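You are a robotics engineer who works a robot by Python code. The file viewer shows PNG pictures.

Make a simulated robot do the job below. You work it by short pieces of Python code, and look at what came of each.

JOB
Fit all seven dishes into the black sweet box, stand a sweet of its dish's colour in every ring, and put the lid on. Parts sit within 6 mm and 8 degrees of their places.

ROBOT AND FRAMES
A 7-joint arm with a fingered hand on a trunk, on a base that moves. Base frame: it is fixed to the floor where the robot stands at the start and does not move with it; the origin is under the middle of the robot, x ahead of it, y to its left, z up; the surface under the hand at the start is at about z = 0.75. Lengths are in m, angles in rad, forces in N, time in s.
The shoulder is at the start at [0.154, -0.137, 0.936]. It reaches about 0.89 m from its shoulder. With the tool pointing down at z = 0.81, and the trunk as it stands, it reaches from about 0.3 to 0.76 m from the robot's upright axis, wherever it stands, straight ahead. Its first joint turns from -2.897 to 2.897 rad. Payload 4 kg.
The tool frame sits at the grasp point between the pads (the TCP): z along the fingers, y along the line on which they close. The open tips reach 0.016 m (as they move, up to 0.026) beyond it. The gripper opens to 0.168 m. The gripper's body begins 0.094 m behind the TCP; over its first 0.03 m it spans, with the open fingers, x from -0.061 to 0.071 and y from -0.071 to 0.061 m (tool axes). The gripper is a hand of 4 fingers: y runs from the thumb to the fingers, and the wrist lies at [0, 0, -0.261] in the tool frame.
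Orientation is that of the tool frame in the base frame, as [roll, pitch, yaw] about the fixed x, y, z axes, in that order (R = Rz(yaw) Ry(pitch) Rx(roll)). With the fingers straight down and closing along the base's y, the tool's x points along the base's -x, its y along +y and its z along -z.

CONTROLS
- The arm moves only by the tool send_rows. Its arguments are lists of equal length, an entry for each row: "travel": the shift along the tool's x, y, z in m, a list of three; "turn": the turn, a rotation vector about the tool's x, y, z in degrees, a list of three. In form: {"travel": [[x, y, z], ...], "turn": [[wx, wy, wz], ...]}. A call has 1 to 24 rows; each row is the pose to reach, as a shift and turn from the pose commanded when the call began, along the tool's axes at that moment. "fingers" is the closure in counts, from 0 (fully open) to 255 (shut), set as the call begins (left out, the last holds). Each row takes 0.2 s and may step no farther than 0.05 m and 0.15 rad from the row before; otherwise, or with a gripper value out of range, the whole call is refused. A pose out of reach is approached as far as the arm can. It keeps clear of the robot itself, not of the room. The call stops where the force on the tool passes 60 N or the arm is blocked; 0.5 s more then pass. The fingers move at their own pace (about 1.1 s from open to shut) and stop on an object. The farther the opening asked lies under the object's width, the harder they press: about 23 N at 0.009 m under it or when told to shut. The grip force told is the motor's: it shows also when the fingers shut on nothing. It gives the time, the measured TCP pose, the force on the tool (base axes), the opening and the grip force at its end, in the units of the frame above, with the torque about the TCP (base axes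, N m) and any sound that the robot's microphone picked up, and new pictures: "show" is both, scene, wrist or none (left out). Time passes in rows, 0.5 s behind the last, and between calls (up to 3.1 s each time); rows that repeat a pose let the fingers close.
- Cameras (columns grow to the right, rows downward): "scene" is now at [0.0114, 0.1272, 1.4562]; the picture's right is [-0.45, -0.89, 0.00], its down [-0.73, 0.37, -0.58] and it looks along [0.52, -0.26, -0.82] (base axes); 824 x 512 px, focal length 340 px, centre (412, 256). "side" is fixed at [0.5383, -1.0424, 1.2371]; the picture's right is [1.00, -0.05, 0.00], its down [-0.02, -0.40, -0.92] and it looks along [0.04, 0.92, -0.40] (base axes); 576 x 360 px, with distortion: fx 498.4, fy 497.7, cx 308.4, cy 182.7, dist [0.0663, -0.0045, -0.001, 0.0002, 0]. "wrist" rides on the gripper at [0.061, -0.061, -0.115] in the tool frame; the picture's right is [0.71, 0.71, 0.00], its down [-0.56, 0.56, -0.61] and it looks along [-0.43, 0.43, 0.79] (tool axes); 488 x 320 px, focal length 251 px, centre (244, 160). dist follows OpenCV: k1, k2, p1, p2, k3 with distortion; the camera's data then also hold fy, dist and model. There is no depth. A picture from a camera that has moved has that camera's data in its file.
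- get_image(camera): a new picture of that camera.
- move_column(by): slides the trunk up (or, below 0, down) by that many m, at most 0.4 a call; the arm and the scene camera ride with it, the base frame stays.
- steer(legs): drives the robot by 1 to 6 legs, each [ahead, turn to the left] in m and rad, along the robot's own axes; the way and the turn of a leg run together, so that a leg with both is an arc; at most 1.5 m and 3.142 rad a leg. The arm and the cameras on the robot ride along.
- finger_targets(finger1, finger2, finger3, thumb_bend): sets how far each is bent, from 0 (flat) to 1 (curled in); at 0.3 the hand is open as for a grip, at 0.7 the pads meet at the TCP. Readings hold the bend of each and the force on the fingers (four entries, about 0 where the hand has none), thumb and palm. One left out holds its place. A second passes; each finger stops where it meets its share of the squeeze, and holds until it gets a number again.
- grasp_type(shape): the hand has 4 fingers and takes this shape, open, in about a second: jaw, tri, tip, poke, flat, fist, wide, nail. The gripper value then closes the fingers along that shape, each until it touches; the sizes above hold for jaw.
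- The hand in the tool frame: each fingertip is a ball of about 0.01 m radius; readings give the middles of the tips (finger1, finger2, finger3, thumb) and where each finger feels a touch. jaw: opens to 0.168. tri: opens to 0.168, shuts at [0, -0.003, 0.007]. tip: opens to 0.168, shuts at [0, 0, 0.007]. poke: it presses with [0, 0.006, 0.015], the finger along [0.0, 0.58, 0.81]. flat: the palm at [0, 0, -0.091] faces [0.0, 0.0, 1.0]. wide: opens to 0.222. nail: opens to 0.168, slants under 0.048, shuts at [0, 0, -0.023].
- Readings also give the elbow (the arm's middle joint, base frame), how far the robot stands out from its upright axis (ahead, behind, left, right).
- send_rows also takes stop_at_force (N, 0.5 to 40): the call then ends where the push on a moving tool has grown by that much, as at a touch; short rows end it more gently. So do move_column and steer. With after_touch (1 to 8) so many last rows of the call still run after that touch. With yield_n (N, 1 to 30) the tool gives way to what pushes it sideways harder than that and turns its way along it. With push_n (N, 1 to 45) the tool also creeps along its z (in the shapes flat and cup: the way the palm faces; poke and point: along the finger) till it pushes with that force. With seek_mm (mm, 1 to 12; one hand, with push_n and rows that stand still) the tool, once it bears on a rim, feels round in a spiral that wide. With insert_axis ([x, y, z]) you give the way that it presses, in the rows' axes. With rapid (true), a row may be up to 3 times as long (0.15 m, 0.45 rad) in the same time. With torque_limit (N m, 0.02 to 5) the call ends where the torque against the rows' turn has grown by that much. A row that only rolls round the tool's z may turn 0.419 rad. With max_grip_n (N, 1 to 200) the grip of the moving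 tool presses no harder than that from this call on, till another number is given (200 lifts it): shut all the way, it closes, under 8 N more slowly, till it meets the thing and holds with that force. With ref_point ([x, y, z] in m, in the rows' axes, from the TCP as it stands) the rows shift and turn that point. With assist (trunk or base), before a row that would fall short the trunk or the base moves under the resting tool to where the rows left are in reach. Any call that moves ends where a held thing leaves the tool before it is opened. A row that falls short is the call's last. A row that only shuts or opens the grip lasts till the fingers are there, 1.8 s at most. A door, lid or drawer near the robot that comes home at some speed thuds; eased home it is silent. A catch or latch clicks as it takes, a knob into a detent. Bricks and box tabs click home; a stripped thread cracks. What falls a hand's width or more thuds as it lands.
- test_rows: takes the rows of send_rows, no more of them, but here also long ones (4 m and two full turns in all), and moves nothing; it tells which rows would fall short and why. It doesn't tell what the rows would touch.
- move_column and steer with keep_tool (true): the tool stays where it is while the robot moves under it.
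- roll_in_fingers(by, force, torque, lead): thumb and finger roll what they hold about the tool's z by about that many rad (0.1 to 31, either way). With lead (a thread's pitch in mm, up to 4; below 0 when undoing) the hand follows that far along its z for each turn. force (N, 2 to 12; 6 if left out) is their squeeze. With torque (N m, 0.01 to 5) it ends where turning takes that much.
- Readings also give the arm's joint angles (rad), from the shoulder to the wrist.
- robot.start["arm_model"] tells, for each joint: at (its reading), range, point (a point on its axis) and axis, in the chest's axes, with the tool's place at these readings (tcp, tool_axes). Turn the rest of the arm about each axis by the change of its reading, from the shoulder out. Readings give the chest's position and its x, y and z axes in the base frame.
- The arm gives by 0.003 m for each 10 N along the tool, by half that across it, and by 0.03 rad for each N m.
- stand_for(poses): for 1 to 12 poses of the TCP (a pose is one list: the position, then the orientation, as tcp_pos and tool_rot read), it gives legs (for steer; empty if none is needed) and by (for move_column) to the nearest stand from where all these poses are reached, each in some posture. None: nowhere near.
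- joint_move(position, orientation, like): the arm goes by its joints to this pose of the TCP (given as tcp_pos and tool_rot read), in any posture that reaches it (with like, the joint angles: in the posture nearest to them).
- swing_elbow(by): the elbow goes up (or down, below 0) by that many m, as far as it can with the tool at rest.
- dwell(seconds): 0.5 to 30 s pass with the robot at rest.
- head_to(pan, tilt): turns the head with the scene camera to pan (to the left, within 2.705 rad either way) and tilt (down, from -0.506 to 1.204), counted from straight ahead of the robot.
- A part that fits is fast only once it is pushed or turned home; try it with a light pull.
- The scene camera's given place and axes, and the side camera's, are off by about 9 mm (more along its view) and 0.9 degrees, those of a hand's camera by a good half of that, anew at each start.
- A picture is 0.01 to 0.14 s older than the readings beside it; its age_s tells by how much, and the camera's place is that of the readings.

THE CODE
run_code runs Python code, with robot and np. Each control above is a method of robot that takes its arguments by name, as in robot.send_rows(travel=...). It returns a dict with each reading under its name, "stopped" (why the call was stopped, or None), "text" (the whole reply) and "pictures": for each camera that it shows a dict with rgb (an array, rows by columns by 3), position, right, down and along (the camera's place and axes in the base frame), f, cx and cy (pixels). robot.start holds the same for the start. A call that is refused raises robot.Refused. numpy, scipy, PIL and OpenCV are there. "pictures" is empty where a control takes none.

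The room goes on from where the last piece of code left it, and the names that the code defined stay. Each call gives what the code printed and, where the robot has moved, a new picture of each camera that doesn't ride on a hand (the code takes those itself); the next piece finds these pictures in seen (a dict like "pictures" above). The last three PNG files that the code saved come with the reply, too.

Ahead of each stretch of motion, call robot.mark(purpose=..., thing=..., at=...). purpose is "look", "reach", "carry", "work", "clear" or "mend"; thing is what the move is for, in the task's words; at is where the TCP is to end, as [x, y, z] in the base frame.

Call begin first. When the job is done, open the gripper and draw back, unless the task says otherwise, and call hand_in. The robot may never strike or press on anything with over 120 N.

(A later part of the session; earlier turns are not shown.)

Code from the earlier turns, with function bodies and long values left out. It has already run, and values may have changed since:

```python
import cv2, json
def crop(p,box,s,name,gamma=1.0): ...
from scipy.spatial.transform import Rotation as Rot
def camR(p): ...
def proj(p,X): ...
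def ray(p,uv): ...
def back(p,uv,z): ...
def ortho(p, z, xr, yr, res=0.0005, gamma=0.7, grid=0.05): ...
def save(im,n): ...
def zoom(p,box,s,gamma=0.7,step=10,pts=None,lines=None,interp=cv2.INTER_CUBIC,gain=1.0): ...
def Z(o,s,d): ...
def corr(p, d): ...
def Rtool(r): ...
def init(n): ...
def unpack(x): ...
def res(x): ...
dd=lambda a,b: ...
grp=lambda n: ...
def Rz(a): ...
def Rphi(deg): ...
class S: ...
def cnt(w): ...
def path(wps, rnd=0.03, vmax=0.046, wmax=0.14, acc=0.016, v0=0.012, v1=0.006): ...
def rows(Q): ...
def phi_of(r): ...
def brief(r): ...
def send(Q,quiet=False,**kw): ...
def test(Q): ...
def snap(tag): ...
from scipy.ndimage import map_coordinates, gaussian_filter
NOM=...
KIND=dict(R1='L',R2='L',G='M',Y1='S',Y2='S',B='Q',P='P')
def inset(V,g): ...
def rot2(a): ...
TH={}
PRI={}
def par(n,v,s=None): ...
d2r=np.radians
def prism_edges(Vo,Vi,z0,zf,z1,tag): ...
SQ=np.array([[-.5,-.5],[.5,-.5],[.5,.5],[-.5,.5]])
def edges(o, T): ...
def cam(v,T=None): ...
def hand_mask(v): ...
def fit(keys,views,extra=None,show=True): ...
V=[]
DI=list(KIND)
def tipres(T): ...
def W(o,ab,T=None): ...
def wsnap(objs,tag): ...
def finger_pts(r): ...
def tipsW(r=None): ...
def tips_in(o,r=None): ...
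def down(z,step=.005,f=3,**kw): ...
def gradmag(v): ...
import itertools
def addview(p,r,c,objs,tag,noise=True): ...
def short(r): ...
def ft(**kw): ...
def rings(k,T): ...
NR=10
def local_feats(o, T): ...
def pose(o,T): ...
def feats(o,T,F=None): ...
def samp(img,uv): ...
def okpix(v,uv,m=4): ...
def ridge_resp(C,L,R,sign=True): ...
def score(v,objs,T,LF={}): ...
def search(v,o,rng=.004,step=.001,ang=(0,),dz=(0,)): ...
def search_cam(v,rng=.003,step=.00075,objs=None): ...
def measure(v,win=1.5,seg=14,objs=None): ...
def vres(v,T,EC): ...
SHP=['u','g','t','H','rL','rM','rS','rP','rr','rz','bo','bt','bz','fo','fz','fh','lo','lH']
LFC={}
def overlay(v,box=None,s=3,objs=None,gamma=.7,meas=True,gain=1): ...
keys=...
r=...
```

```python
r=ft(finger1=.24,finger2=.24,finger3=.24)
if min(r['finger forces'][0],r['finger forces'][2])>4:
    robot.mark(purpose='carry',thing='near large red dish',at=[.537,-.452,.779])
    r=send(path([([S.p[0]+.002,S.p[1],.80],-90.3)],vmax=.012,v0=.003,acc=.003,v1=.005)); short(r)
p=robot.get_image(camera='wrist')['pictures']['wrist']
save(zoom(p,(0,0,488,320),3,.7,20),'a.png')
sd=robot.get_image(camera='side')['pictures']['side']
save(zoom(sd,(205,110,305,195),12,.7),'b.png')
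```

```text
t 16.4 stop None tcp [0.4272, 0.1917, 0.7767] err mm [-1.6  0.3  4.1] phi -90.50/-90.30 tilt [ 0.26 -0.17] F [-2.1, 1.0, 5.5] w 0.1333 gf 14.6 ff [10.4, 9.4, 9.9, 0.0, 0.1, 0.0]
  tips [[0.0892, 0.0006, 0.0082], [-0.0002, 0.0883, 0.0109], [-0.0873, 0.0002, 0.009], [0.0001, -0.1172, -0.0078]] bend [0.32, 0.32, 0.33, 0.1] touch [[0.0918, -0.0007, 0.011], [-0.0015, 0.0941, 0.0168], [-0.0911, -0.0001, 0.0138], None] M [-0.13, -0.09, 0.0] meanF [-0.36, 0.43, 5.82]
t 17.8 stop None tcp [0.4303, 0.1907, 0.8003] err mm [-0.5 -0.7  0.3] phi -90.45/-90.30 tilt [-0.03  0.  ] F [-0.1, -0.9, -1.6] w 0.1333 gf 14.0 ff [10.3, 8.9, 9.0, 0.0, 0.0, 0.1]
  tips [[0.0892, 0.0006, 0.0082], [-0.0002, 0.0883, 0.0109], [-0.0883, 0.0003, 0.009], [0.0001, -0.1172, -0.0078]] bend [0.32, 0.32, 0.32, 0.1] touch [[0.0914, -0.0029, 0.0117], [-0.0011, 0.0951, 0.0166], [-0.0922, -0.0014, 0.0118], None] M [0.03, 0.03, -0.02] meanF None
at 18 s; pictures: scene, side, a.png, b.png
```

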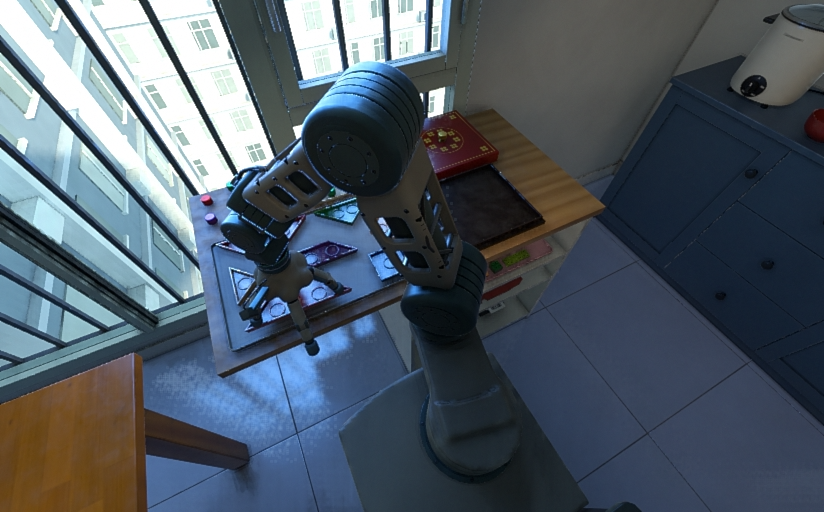

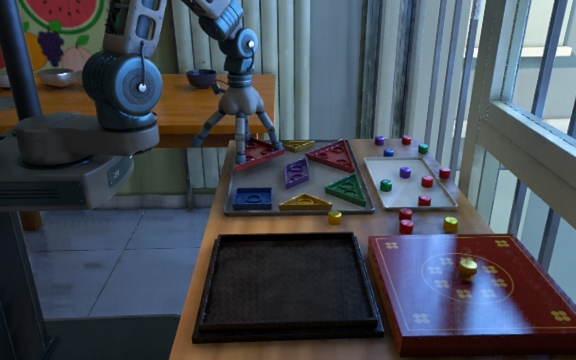

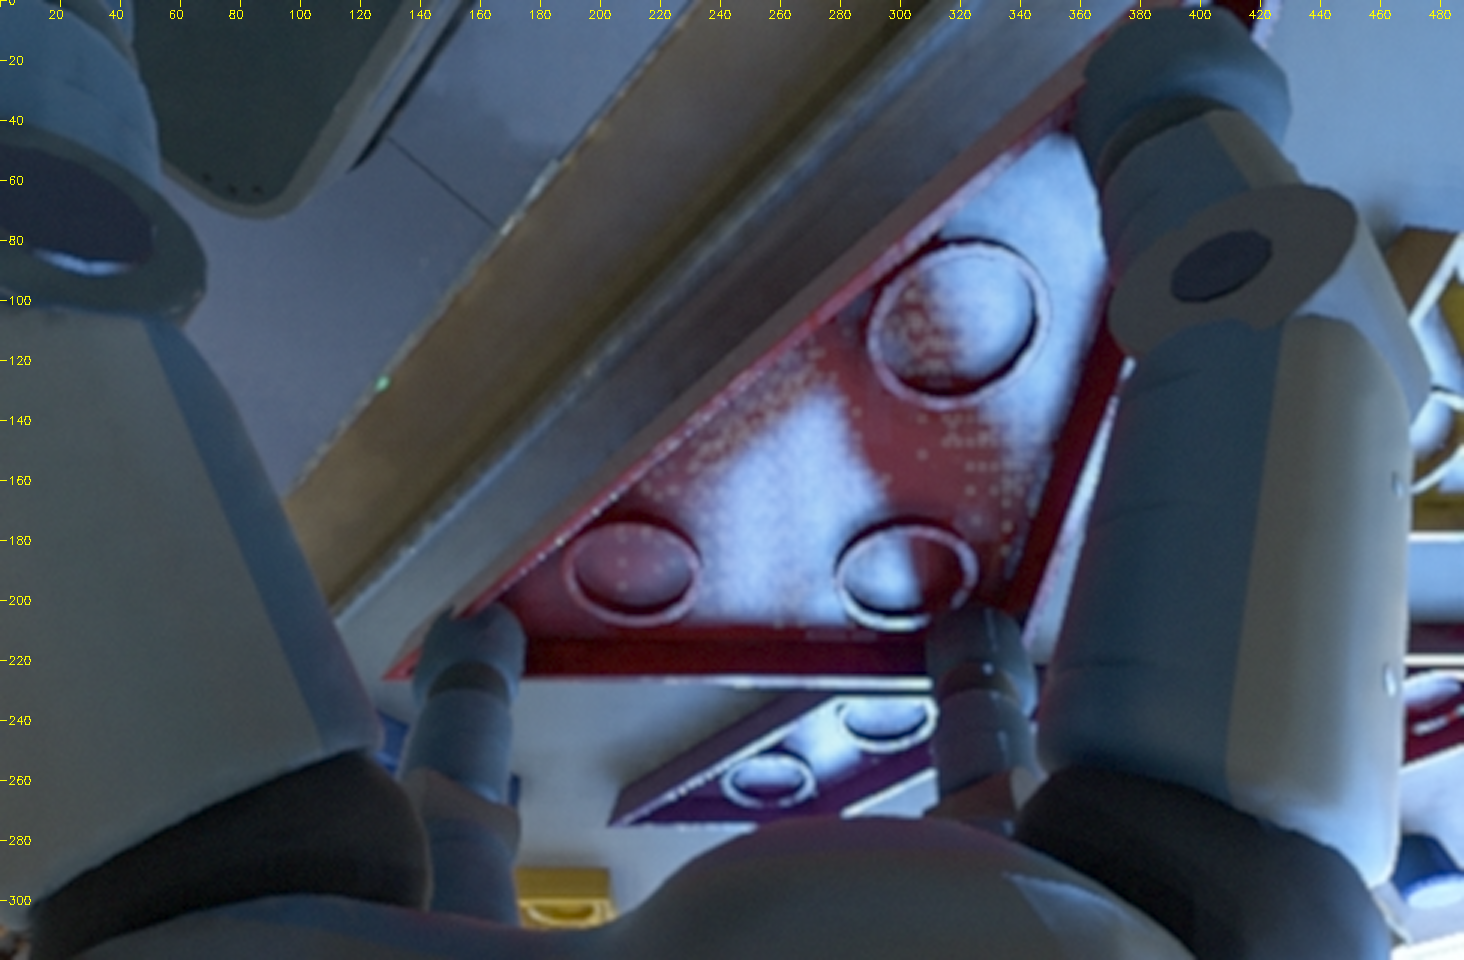

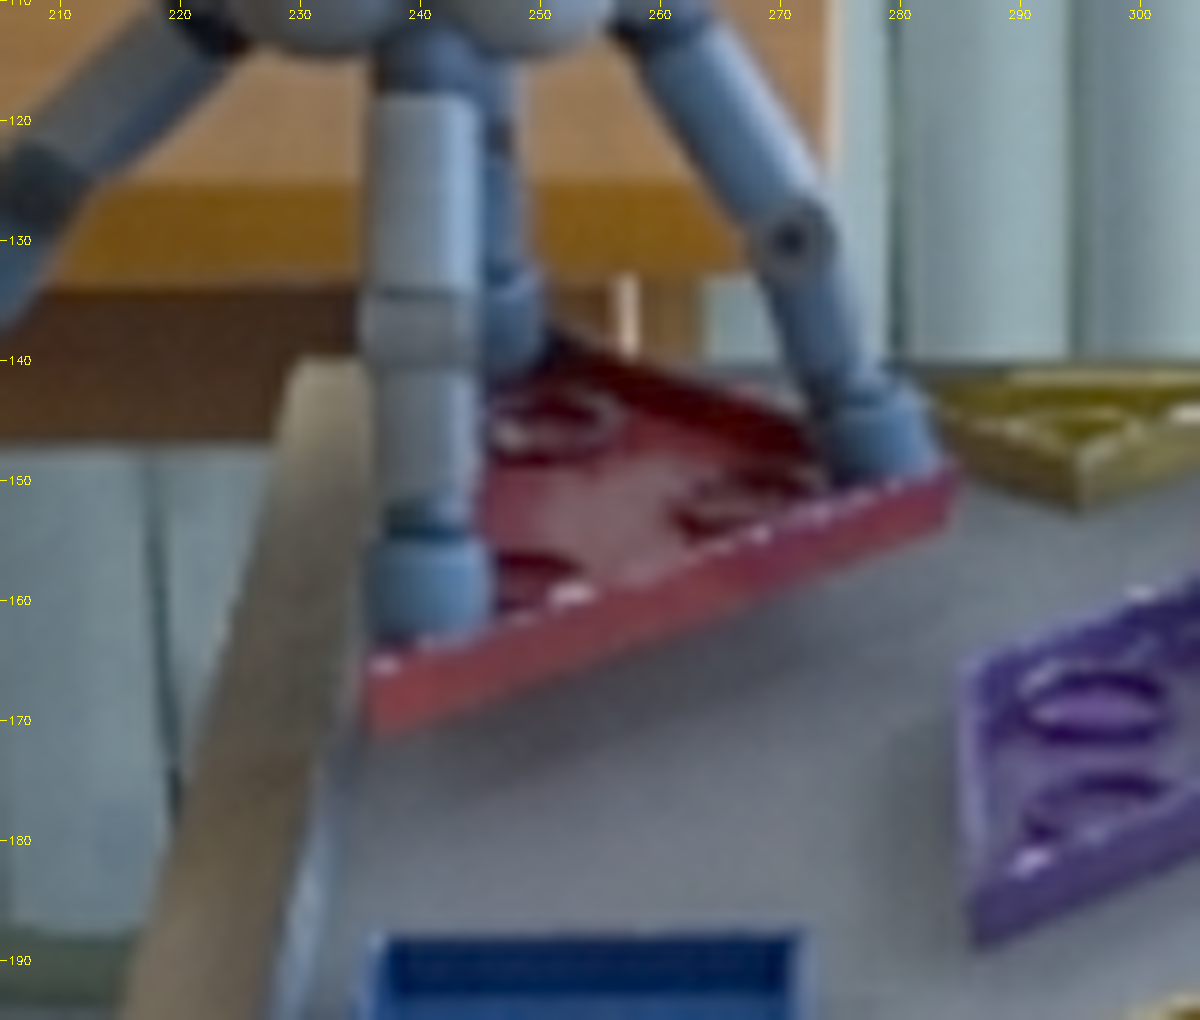

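```python
HC=itertools.count(0)
def tool_of(v):
    # tool pose at this view, with the view's fitted reading noise
    c0=corr(v['p'],TH['c_wrist']); c1=cam(v); dR=camR(c1).T@camR(c0)
    Rt=dR@Rtool(v['r']); return Rt, c1['position']+dR@(np.array(v['r']['tcp_pos'])-c0['position'])
def set6(o,R,t,sd=(.01,.01,.1,.01,.03,.03)):
    yaw=np.arctan2(R[1,0],R[0,0]); rv=Rot.from_matrix(R@Rz(-yaw)).as_rotvec(); par(o,[t[0],t[1],yaw,t[2],rv[0],rv[1]],sd)
def held_view(name,static,tag,rng=.002,camrng=.0024,sd=(.01,.01,.1,.01,.03,.03)):
    o='%s@h%d'%(name,next(HC)); v=wsnap(static+[o],tag)
    if static and camrng: print('cam',search_cam(v,camrng,camrng/4,objs=static))
    Rt,tt=tool_of(v); set6(o,Rt@S.hR,Rt@S.ht+tt,sd)
    print('held',search(v,o,rng,rng/3,ang=(-1,0,1),dz=(-.002,0,.002) if rng>.002 else (0,)))
    for wn in (2,1.2):
        measure(v,wn); fit([v['n'],o],[v],show=False)
    Rt,tt=tool_of(v); R,t=pose(o,TH); S.hR=Rt.T@R; S.ht=Rt.T@(t-tt); v['held']=o
    print('dish',TH[o][[0,1,3]],'yaw,tilt',np.degrees(TH[o][[2,4,5]]).round(2),'in hand',S.ht,'noise',TH[v['n']],'n',{k:len(a[0]) for k,a in v['A'].items()})
    return v
Rt=Rphi(S.phi); S.hR=Rt.T@Rz(d2r(S.phi)); S.ht=np.array([0,-.0141,.0235])
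v=held_view('R1',['P','Y2'],'R1 lifted',rng=.003)
save(overlay(v),'a.png')
def slot(name,du=(0,0)):
    u=TH['u'][0]; b=TH['box']
    x,y,a=dict(R1=(0,-2*u,0),R2=(2*u,0,90),G=(-u,u,45),Y2=(u,2*u,180),Y1=(-u,0,-90),B=(0,u,45),P=(-1.5*u,-.5*u,90))[name]
    return np.r_[b[:2]+rot2(b[2])@[x+du[0],y+du[1]],b[2]+d2r(a)]
def tcp_for(q,zb):
    # tcp and phi that put the held dish at planar pose q with its bottom at zb
    M=Rphi(0)@S.hR; phi=np.degrees(q[2]-np.arctan2(M[1,0],M[0,0])); phi+=360*round((S.want-phi)/360)
    return np.r_[q[:2],zb]-Rphi(phi)@S.ht,phi
S.want=0; tp,ph=tcp_for(slot('R1',(0,.003)),.784); print(tp,ph)
Q=path([([S.p[0]+.01,S.p[1]-.01,.84],-88,.03),([tp[0],tp[1]+.02,.84],ph,.04),(tp,ph)]); print(len(Q)); test(Q)
r=send(Q); short(r)
```

```text
cam (np.float64(9.48), array([ 0.0012, -0.0006]))
held (np.float64(8.04), array([ 0.003, -0.001,  0.   , -0.002,  0.   ,  0.   ]))
dish [0.4201 0.1901 0.773 ] yaw,tilt [-91.22  -1.85  -0.72] in hand [-0.0007 -0.0106  0.0277] noise [ 0.0002  0.0003 -0.0001 -0.0012  0.0007 -0.0003] n {'P': 27, 'R1@h0': 65}
[ 0.5371 -0.4551  0.8117] 0.9887069938791698
18
every row is in reach
fingertips at the last pose, as now bent (base frame): [[0.447, -0.457, 0.805], [0.535, -0.367, 0.803], [0.624, -0.453, 0.803], [0.538, -0.573, 0.82]]
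t 21.8 stop None tcp [0.5354, -0.4555, 0.813] err mm [-1.7 -0.4  1.3] phi 0.89/0.99 tilt [-0.05 -0.32] F [-0.1, -0.7, -1.2] w 0.1339 gf 14.6 ff [12.3, 7.4, 10.0, 0.1, 0.1, 0.1]
  tips [[0.0892, 0.0006, 0.0082], [0.0002, 0.0893, 0.0091], [-0.0883, -0.0003, 0.0097], [0.0001, -0.1172, -0.0078]] bend [0.32, 0.32, 0.32, 0.1] touch [[0.0933, -0.0003, 0.011], [-0.0005, 0.097, 0.0161], [-0.0935, -0.0015, 0.0112], None] M [0.0, -0.02, 0.0] meanF None
at 22 s; pictures: scene, side, a.png
```

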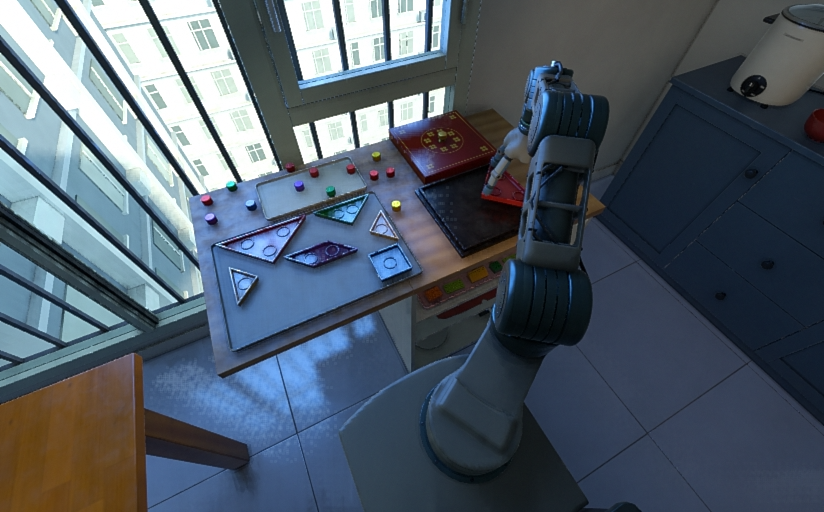

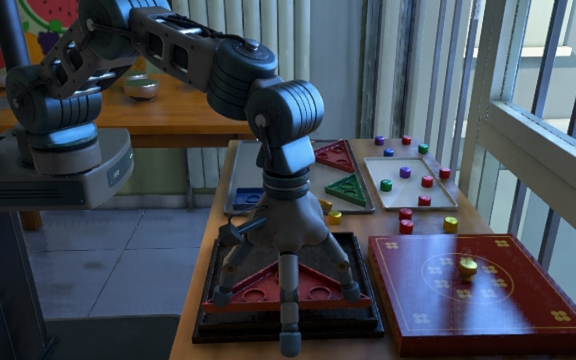

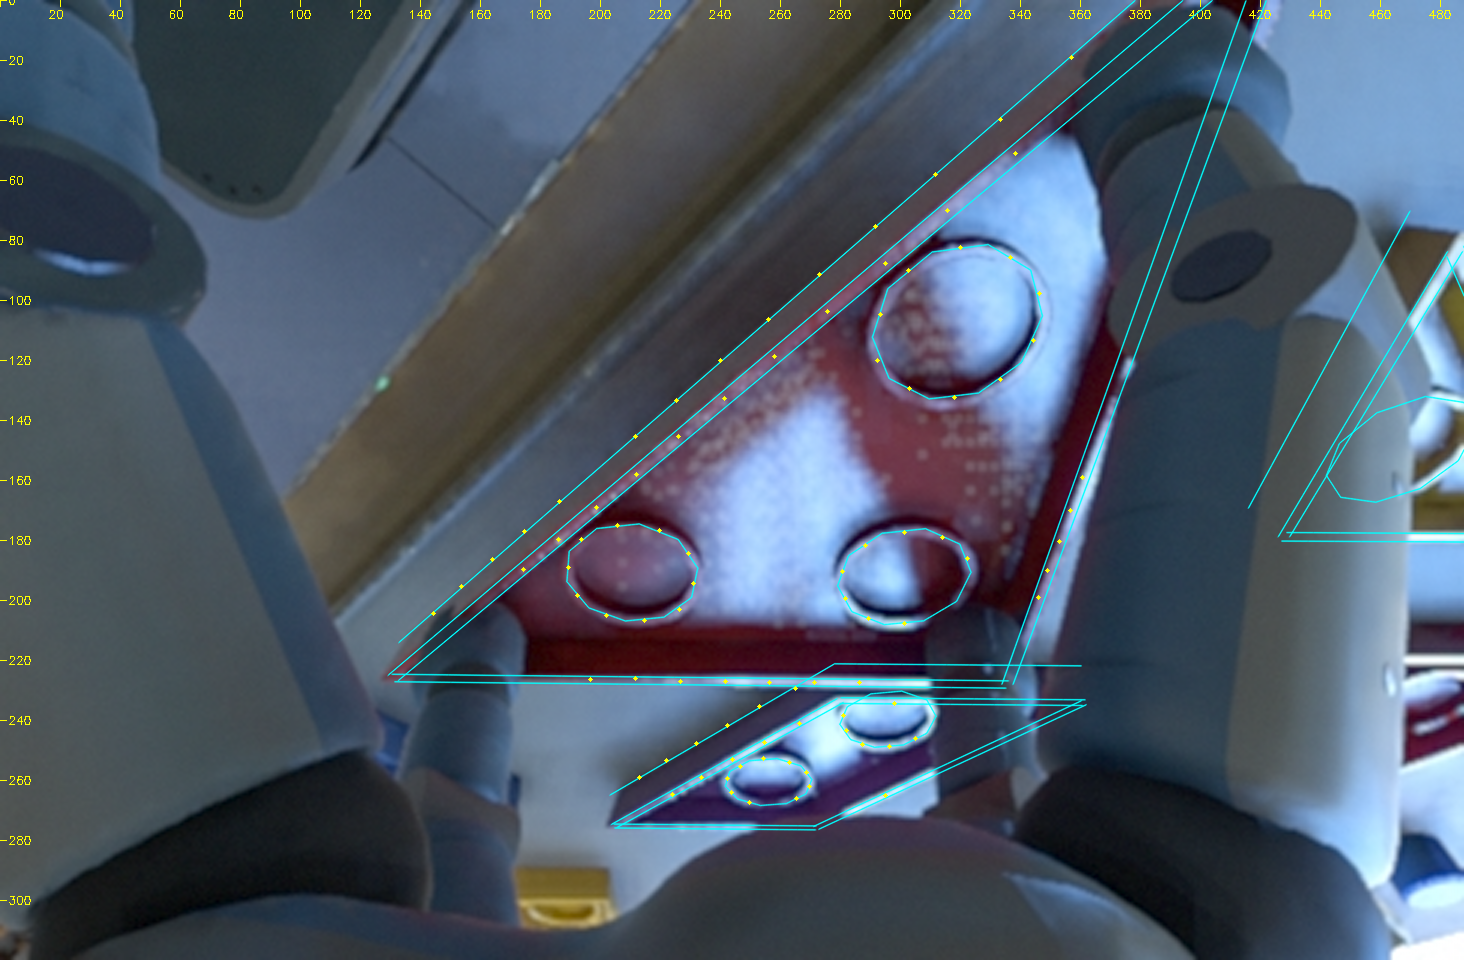

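```python
o='R1@h%d'%next(HC); v=wsnap(['box',o],'R1 over box'); Rt,tt=tool_of(v); set6(o,Rt@S.hR,Rt@S.ht+tt)
save(zoom(v['p'],(0,0,488,320),3,.5,20),'a.png')
save(overlay(v,gamma=.5),'b.png')
sd=robot.get_image(camera='side')['pictures']['side']
save(zoom(sd,(185,220,395,360),7,.55),'c.png')
```

```text
at 22 s; pictures: a.png, b.png, c.png
```

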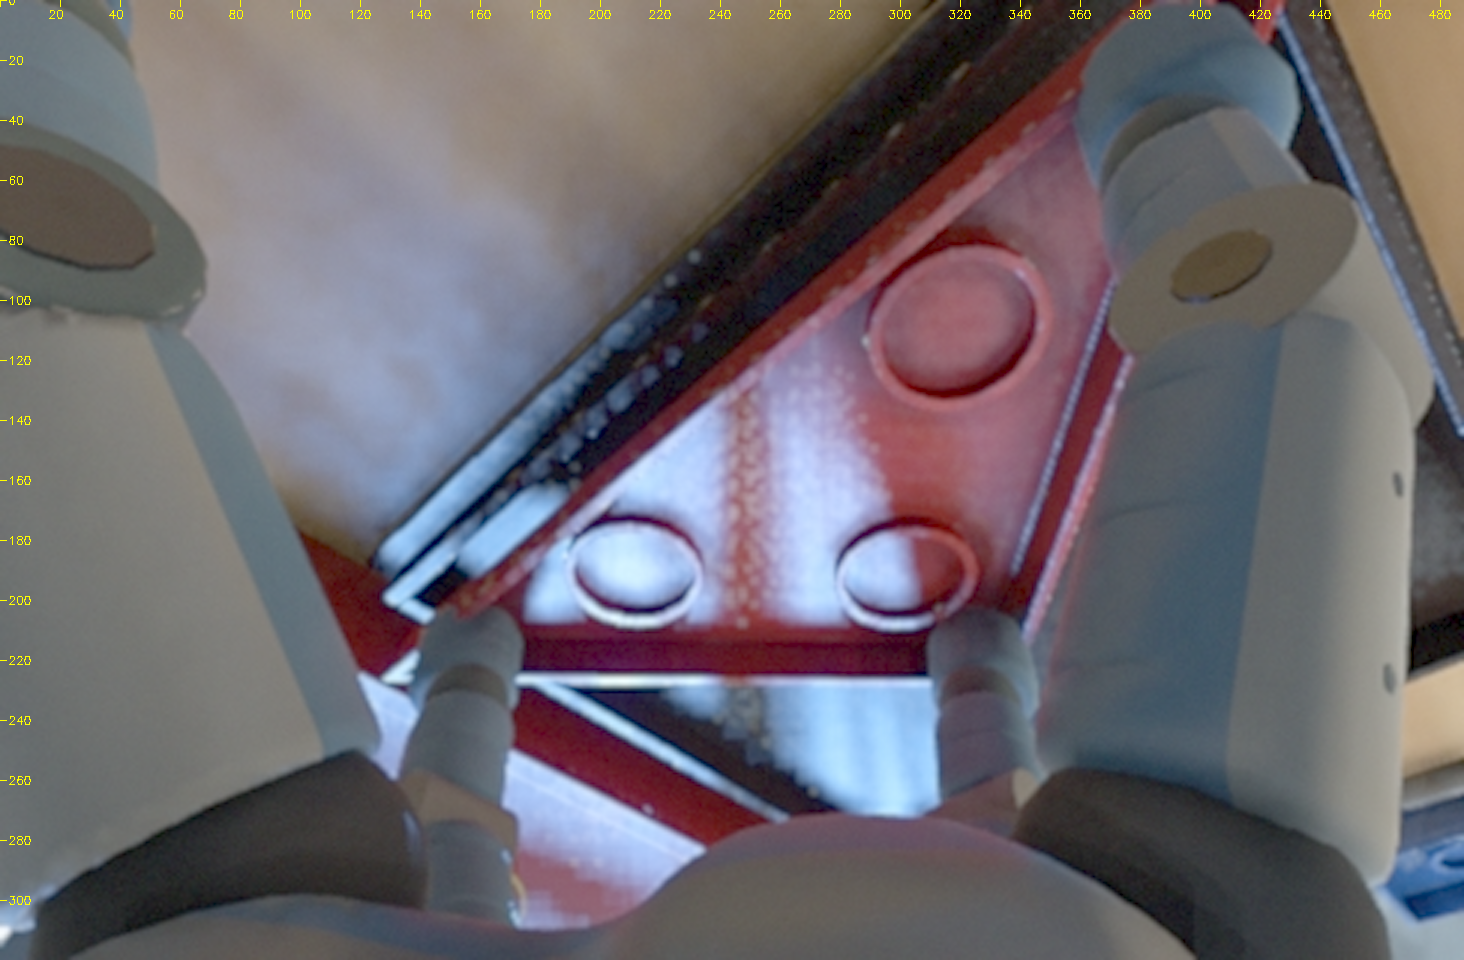

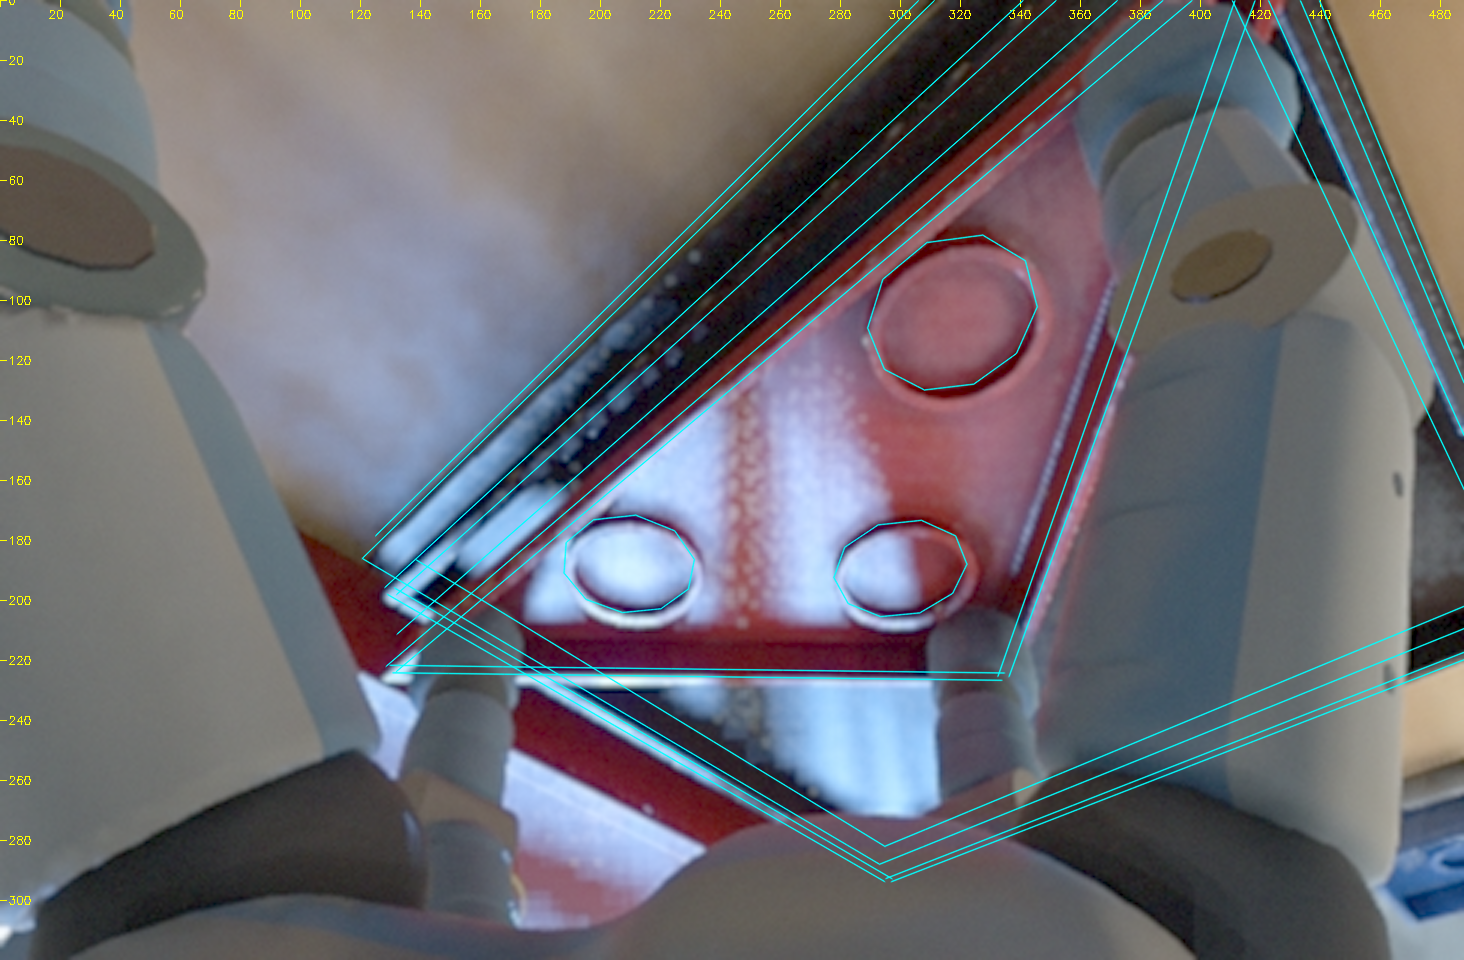

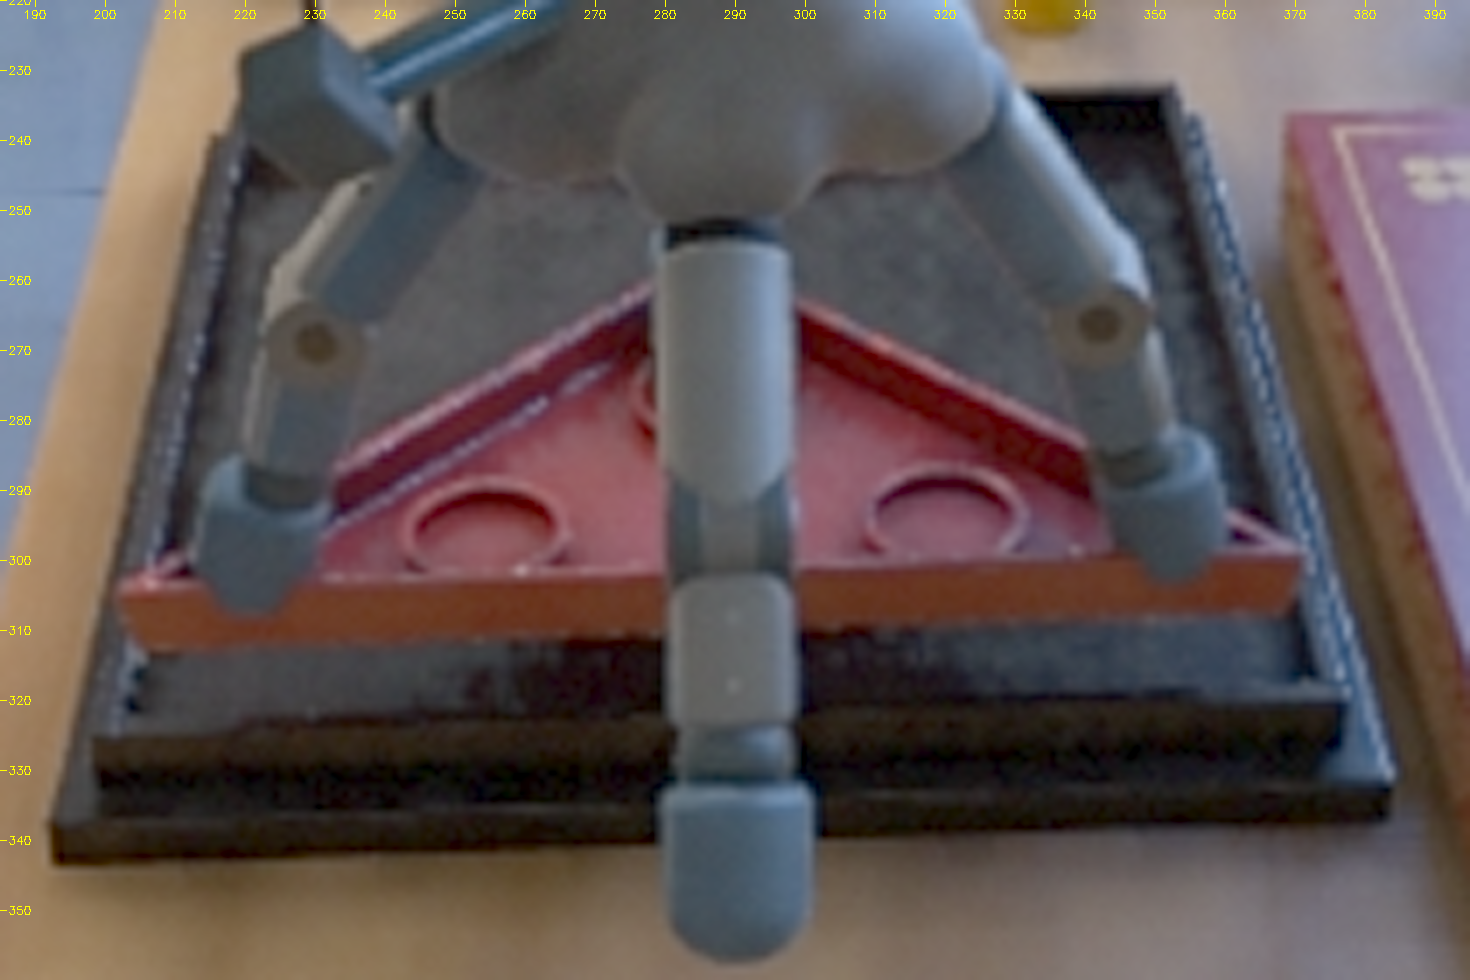

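```python
Cs=[];Ps=[]
for vv in V:
    if vv['c']=='c_wrist':
        Rt=Rtool(vv['r']); Cs.append(Rt.T@camR(vv['p']).T); Ps.append(Rt.T@(vv['p']['position']-np.array(vv['r']['tcp_pos'])))
print(np.array(Ps)); CT_R=Rot.from_matrix(Cs[:6]).mean().as_matrix(); CT_p=np.median(Ps,0); print(CT_R.T,CT_p)
print([np.degrees(Rot.from_matrix(CT_R.T@C).magnitude()).round(2) for C in Cs])
def tool_of(v,raw=False):
    c0=corr(v['p'],TH['c_wrist']); c1=c0 if raw else cam(v); dR=camR(c1).T@camR(c0)
    Rr=camR(v['p']).T@CT_R.T; tr=v['p']['position']-Rr@CT_p
    return dR@Rr, c1['position']+dR@(tr-c0['position'])
print(tool_of(v)[1],S.p)
c=cam(v)
a=ortho(c,TH['bz'][0],(0.39,0.69),(-0.50,-0.42),0.0002,.4,.01); 
save(np.ascontiguousarray(np.rot90(a)),'a.png')
save(zoom(v['p'],(400,0,488,160),8,.45,10),'b.png')
save(zoom(v['p'],(110,130,280,280),8,.6,10),'c.png')
```

```text
[[ 0.0629 -0.0598 -0.1152]
 [ 0.0607 -0.0618 -0.1161]
 [ 0.062  -0.0614 -0.1147]
 [ 0.0608 -0.0616 -0.1181]
 [ 0.062  -0.0624 -0.1163]
 [ 0.06   -0.0622 -0.1155]
 [ 0.0612 -0.0621 -0.1155]
 [ 0.0614 -0.0606 -0.1169]]
[[ 0.7083  0.7059  0.0002]
 [-0.5567  0.5588 -0.6147]
 [-0.434   0.4353  0.7887]] [ 0.0613 -0.0617 -0.1158]
[np.float64(0.27), np.float64(0.12), np.float64(0.07), np.float64(0.12), np.float64(0.17), np.float64(0.11), np.float64(0.11), np.float64(0.1)]
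[ 0.5355 -0.4545  0.8141] [ 0.5371 -0.4551  0.8117]
at 22 s; pictures: a.png, b.png, c.png
```

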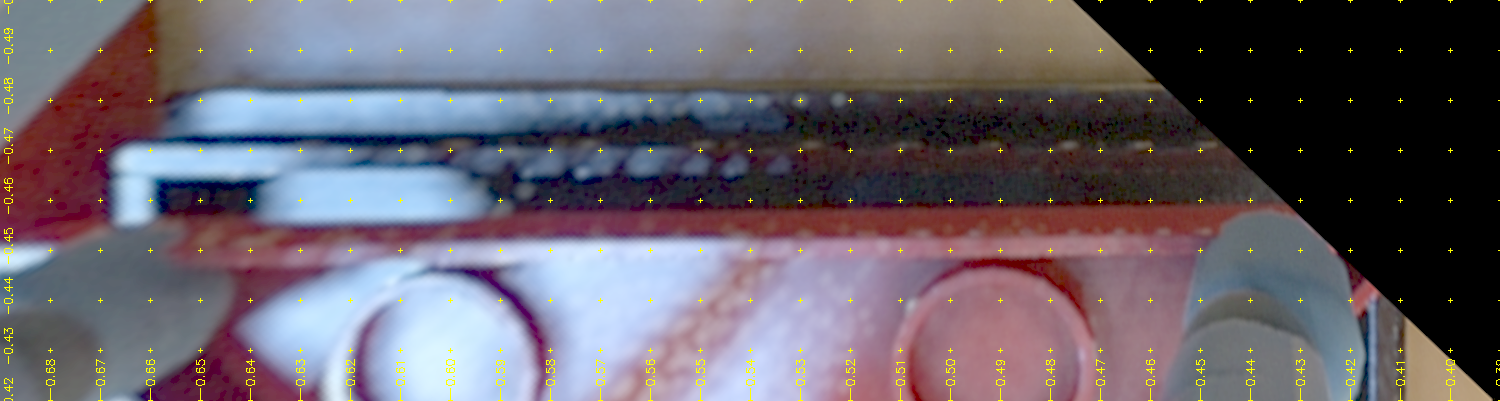

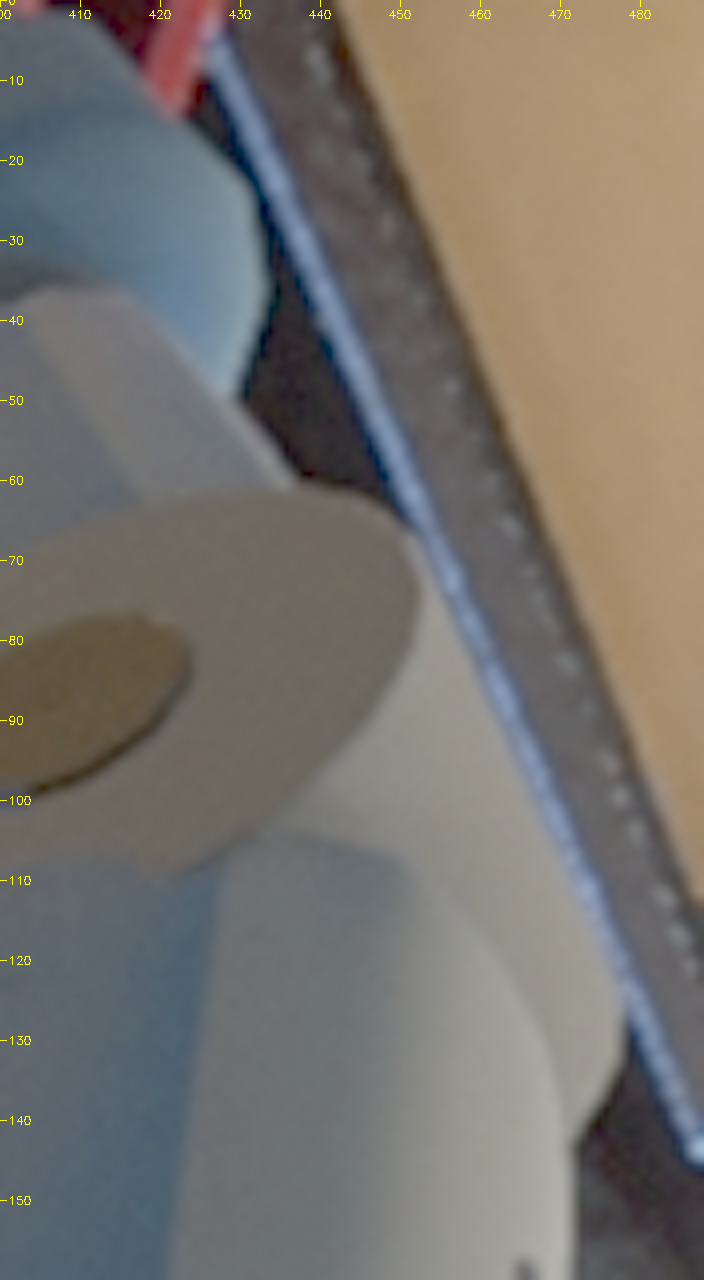

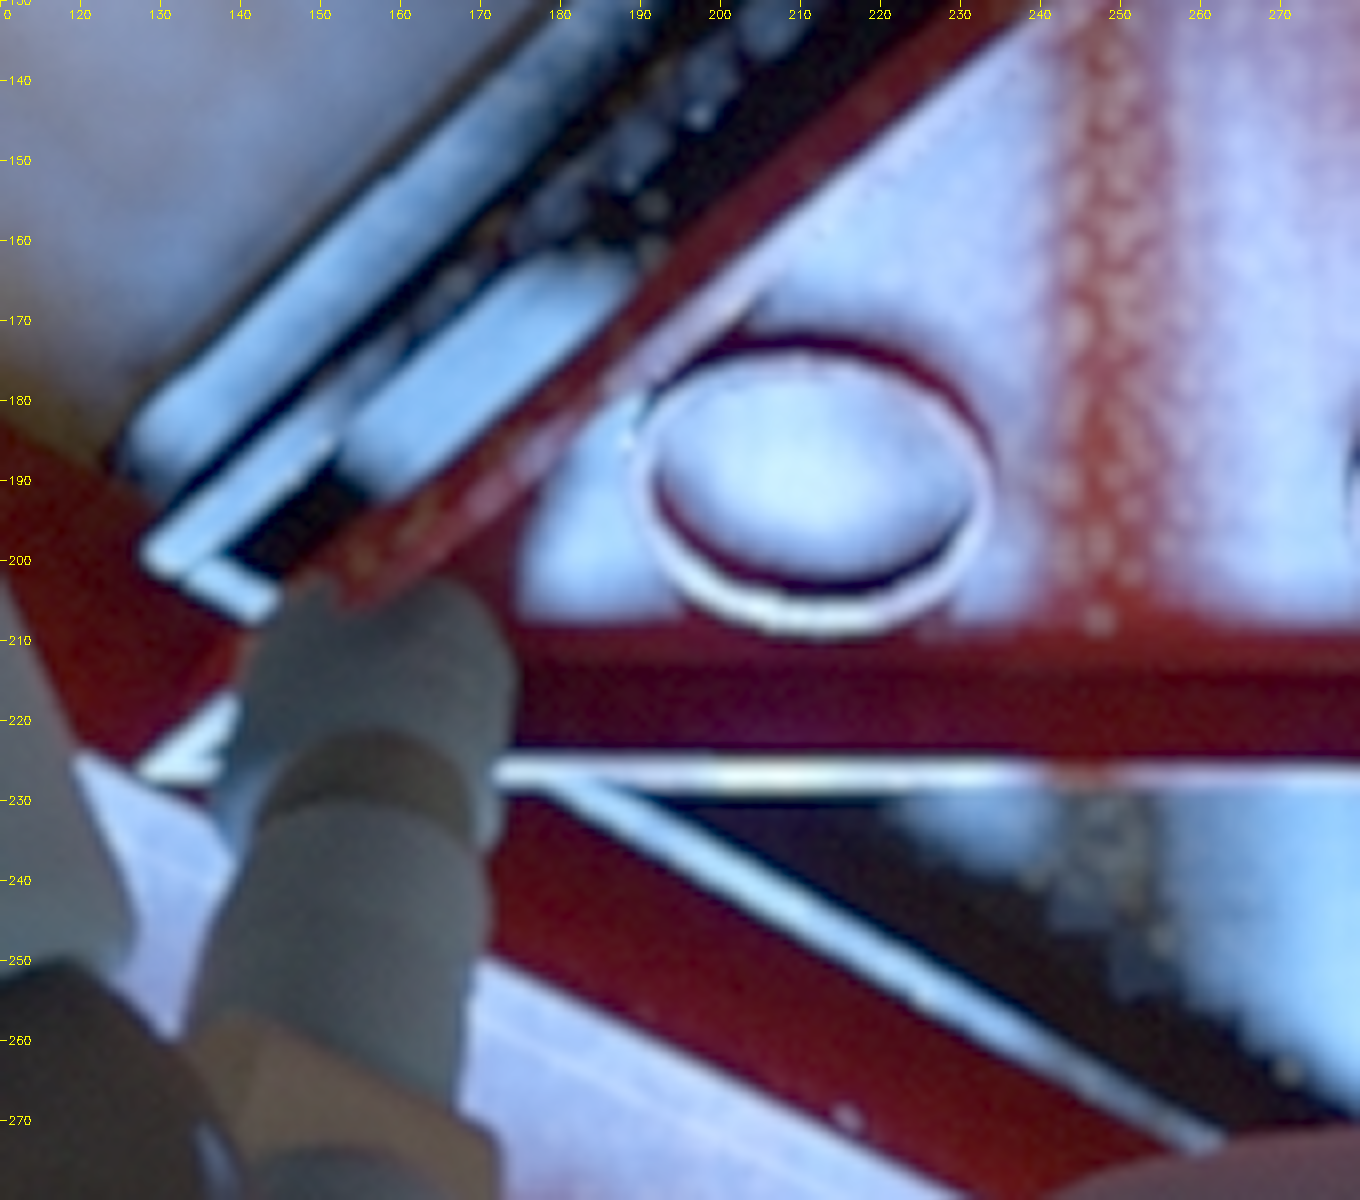

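```python
CT_p=np.array([.0612,-.0612,-.1153])
def dish_mask(v,o,grow=3):
    c=cam(v); R,t=pose(o,TH); Vv=inset(NOM[KIND[o.split('@')[0]]]*TH['u'],TH['g'][0])
    X=np.array([R@np.r_[q,zz]+t for q in Vv for zz in(0,TH['H'][0])]); uv=proj(c,X)
    m=np.zeros(v['mask'].shape,np.uint8); cv2.fillConvexPoly(m,cv2.convexHull(np.round(uv-.5).astype(np.int32)),1)
    return cv2.dilate(m,np.ones((2*grow+1,2*grow+1),np.uint8))>0
_measure=measure; _score=score
def measure(v,win=1.5,seg=14,objs=None):
    if not v.get('held'): return _measure(v,win,seg,objs)
    m0=v['mask']; v['mask']=m0|dish_mask(v,v['held'])
    st=[o for o in (objs or v['objs']) if o!=v['held']]
    if st: _measure(v,win,seg,st)
    v['mask']=m0
    if v['held'] in (objs or v['objs']): _measure(v,win,seg,[v['held']])
vb=v; vb['held']=o; Rt,tt=tool_of(vb); set6(o,Rz(d2r(0.2)),Rt@np.array([0,-.0125,.026])+tt,(.01,.01,.1,.01,.006,.006))
print(search(vb,o,.003,.001,ang=(-1,0,1),dz=(-.002,0,.002)))
vs=addview(sd,S.last,'c_side',[o],'side R1 held'); vs['mask'][:,278:302]=True; vs['mask'][:308,212:232]=True; vs['mask'][:304,341:361]=True; vs['mask'][303:,232:276]=False;vs['mask'][300:,304:340]=False
par('bt',.005,.001)
# earlier held view: level dish
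vl=V[-3]; print(vl['tag']); q=TH[vl['held']].copy(); par(vl['held'],np.r_[q[:4],0,0],(.01,.01,.1,.01,.006,.006))
vb['mask'][130:160,470:]=False
TH[vb['n']]=np.r_[camR(vb['p'])@[0,0,-.002],0,0,0]
for vv in V:
    if 'n' in vv: PRI[vv['n']]=(np.zeros(6),np.array([.0009]*3+[.0015]*3))
TH['B'][2]=.005; TH['rM']=np.array([.021,.031]); TH['G'][0]=.709
keys=['u','g','H','rL','rS','rP','rr','rz','ztray','c_side','c_scene','c_wrist','box','bo','bz','fo','fz','fh','R1n','R1t','R1u',o,vl['held']]+DI+[vv['n'] for vv in V if 'n' in vv]
for vv in V[:4]: vv['skip']=(1,)
for it,wn in enumerate([2.5,1.5]):
    for vv in V: measure(vv,wn if vv in(vb,vs,vl) else 1.2)
    fit(keys,V,tipres,show=it==1)
print(TH[vb['n']])
save(overlay(vb,gamma=.5),'a.png'); save(overlay(vs,(185,220,395,360),7,objs=[o,'box'],gamma=.55),'b.png')
print('box ridge widths',[round(m[7]*1000,1) for m in vb['M'] if m[0]=='box' and m[7]])
```

```text
(np.float64(7.77), array([0.002 , 0.002 , 0.0175, 0.    , 0.    , 0.    ]))
R1 lifted
Traceback (most recent call last):
  File "code31", line 30, in <module>
    for vv in V: measure(vv,wn if vv in(vb,vs,vl) else 1.2)
                                  ^^^^^^^^^^^^^^^
ValueError: The truth value of an array with more than one element is ambiguous. Use a.any() or a.all()
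at 22 s; pictures: none, as the robot has not moved
```

```python
for it,wn in enumerate([2.5,1.5]):
    for vv in V: measure(vv,wn if any(vv is x for x in(vb,vs,vl)) else 1.2)
    fit(keys,V,tipres,show=it==1)
print(TH[vb['n']])
save(overlay(vb,gamma=.5),'a.png'); save(overlay(vs,(185,220,395,360),7,objs=[o,'box'],gamma=.55),'b.png')
print('box ridge widths',[round(m[7]*1000,1) for m in vb['M'] if m[0]=='box' and m[7]])
```

```text
rms 0.649 n 1001
  u [0.0608] sd [0.0003]
  g [0.0012] sd [0.0002]
  H [0.0134] sd [0.0001]
  rL [0.0474 0.0253 0.0735] sd [0.0001 0.0002 0.0003]
  rS [0.0252] sd [0.0004]
  rP [0.0285 0.0003] sd [0.0002 0.0002]
  rr [0.0158] sd [0.0001]
  rz [0.0064] sd [0.0002]
  ztray [0.752] sd [0.0009]
  c_side [-0.0062 -0.0019  0.0133 -0.0059  0.0048 -0.0082] sd [0.0023 0.0012 0.002  0.001  0.0021 0.0017]
  c_scene [-0.0005  0.0023  0.0028  0.0102  0.0017 -0.0081] sd [0.0019 0.0018 0.0018 0.0023 0.0021 0.0019]
  c_wrist [ 0.0013 -0.0015  0.0006  0.0055 -0.0038 -0.0115] sd [0.001  0.0009 0.0009 0.0013 0.002  0.002 ]
  box [ 0.5378 -0.3456  0.0045] sd [0.0008 0.0008 0.0025]
  bo [0.2518] sd [0.0006]
  bz [0.7722] sd [0.0009]
  fo [0.2673] sd [0.0006]
  fz [0.7582] sd [0.0009]
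  fh [0.0098] sd [0.0004]
  R1n [ 0.4125  0.1896 -1.5752] sd [0.0008 0.0009 0.0028]
  R1t [ 0.4089  0.189  -1.5867] sd [0.0009 0.001  0.003 ]
  R1u [ 0.4132  0.1895 -1.5731] sd [0.0009 0.001  0.0031]
  R1@h1 [ 0.5362 -0.4661  0.0111  0.7891  0.0003 -0.0037] sd [0.001  0.001  0.0035 0.0009 0.0033 0.0034]
  R1@h0 [ 0.4192  0.1906 -1.5818  0.7757 -0.0036 -0.0034] sd [0.001  0.001  0.0035 0.0011 0.004  0.0036]
  R1 [ 0.4193  0.2182 -1.5642] sd [0.0008 0.001  0.0031]
  R2 [0.7102 0.2188 1.5769] sd [0.0009 0.0009 0.0038]
  G [ 0.71   -0.0001  1.5762] sd [0.0007 0.0007 0.0067]
  Y1 [ 0.5773 -0.0906 -0.0044] sd [0.0007 0.0007 0.0121]
  Y2 [0.5647 0.3192 3.1426] sd [0.001  0.001  0.0036]
  B [ 0.466  -0.0418 -0.0005] sd [0.0006 0.0007 0.015 ]
  P [0.5653 0.104  1.5683] sd [0.0006 0.0007 0.0038]
[-0.0006 -0.0005 -0.      0.0008 -0.0002  0.0005]
box ridge widths [np.float64(6.0), np.float64(4.9), np.float64(5.1), np.float64(5.2), np.float64(5.5), np.float64(6.4), np.float64(6.4), np.float64(6.6), np.float64(6.7)]
at 22 s; pictures: a.png, b.png
```

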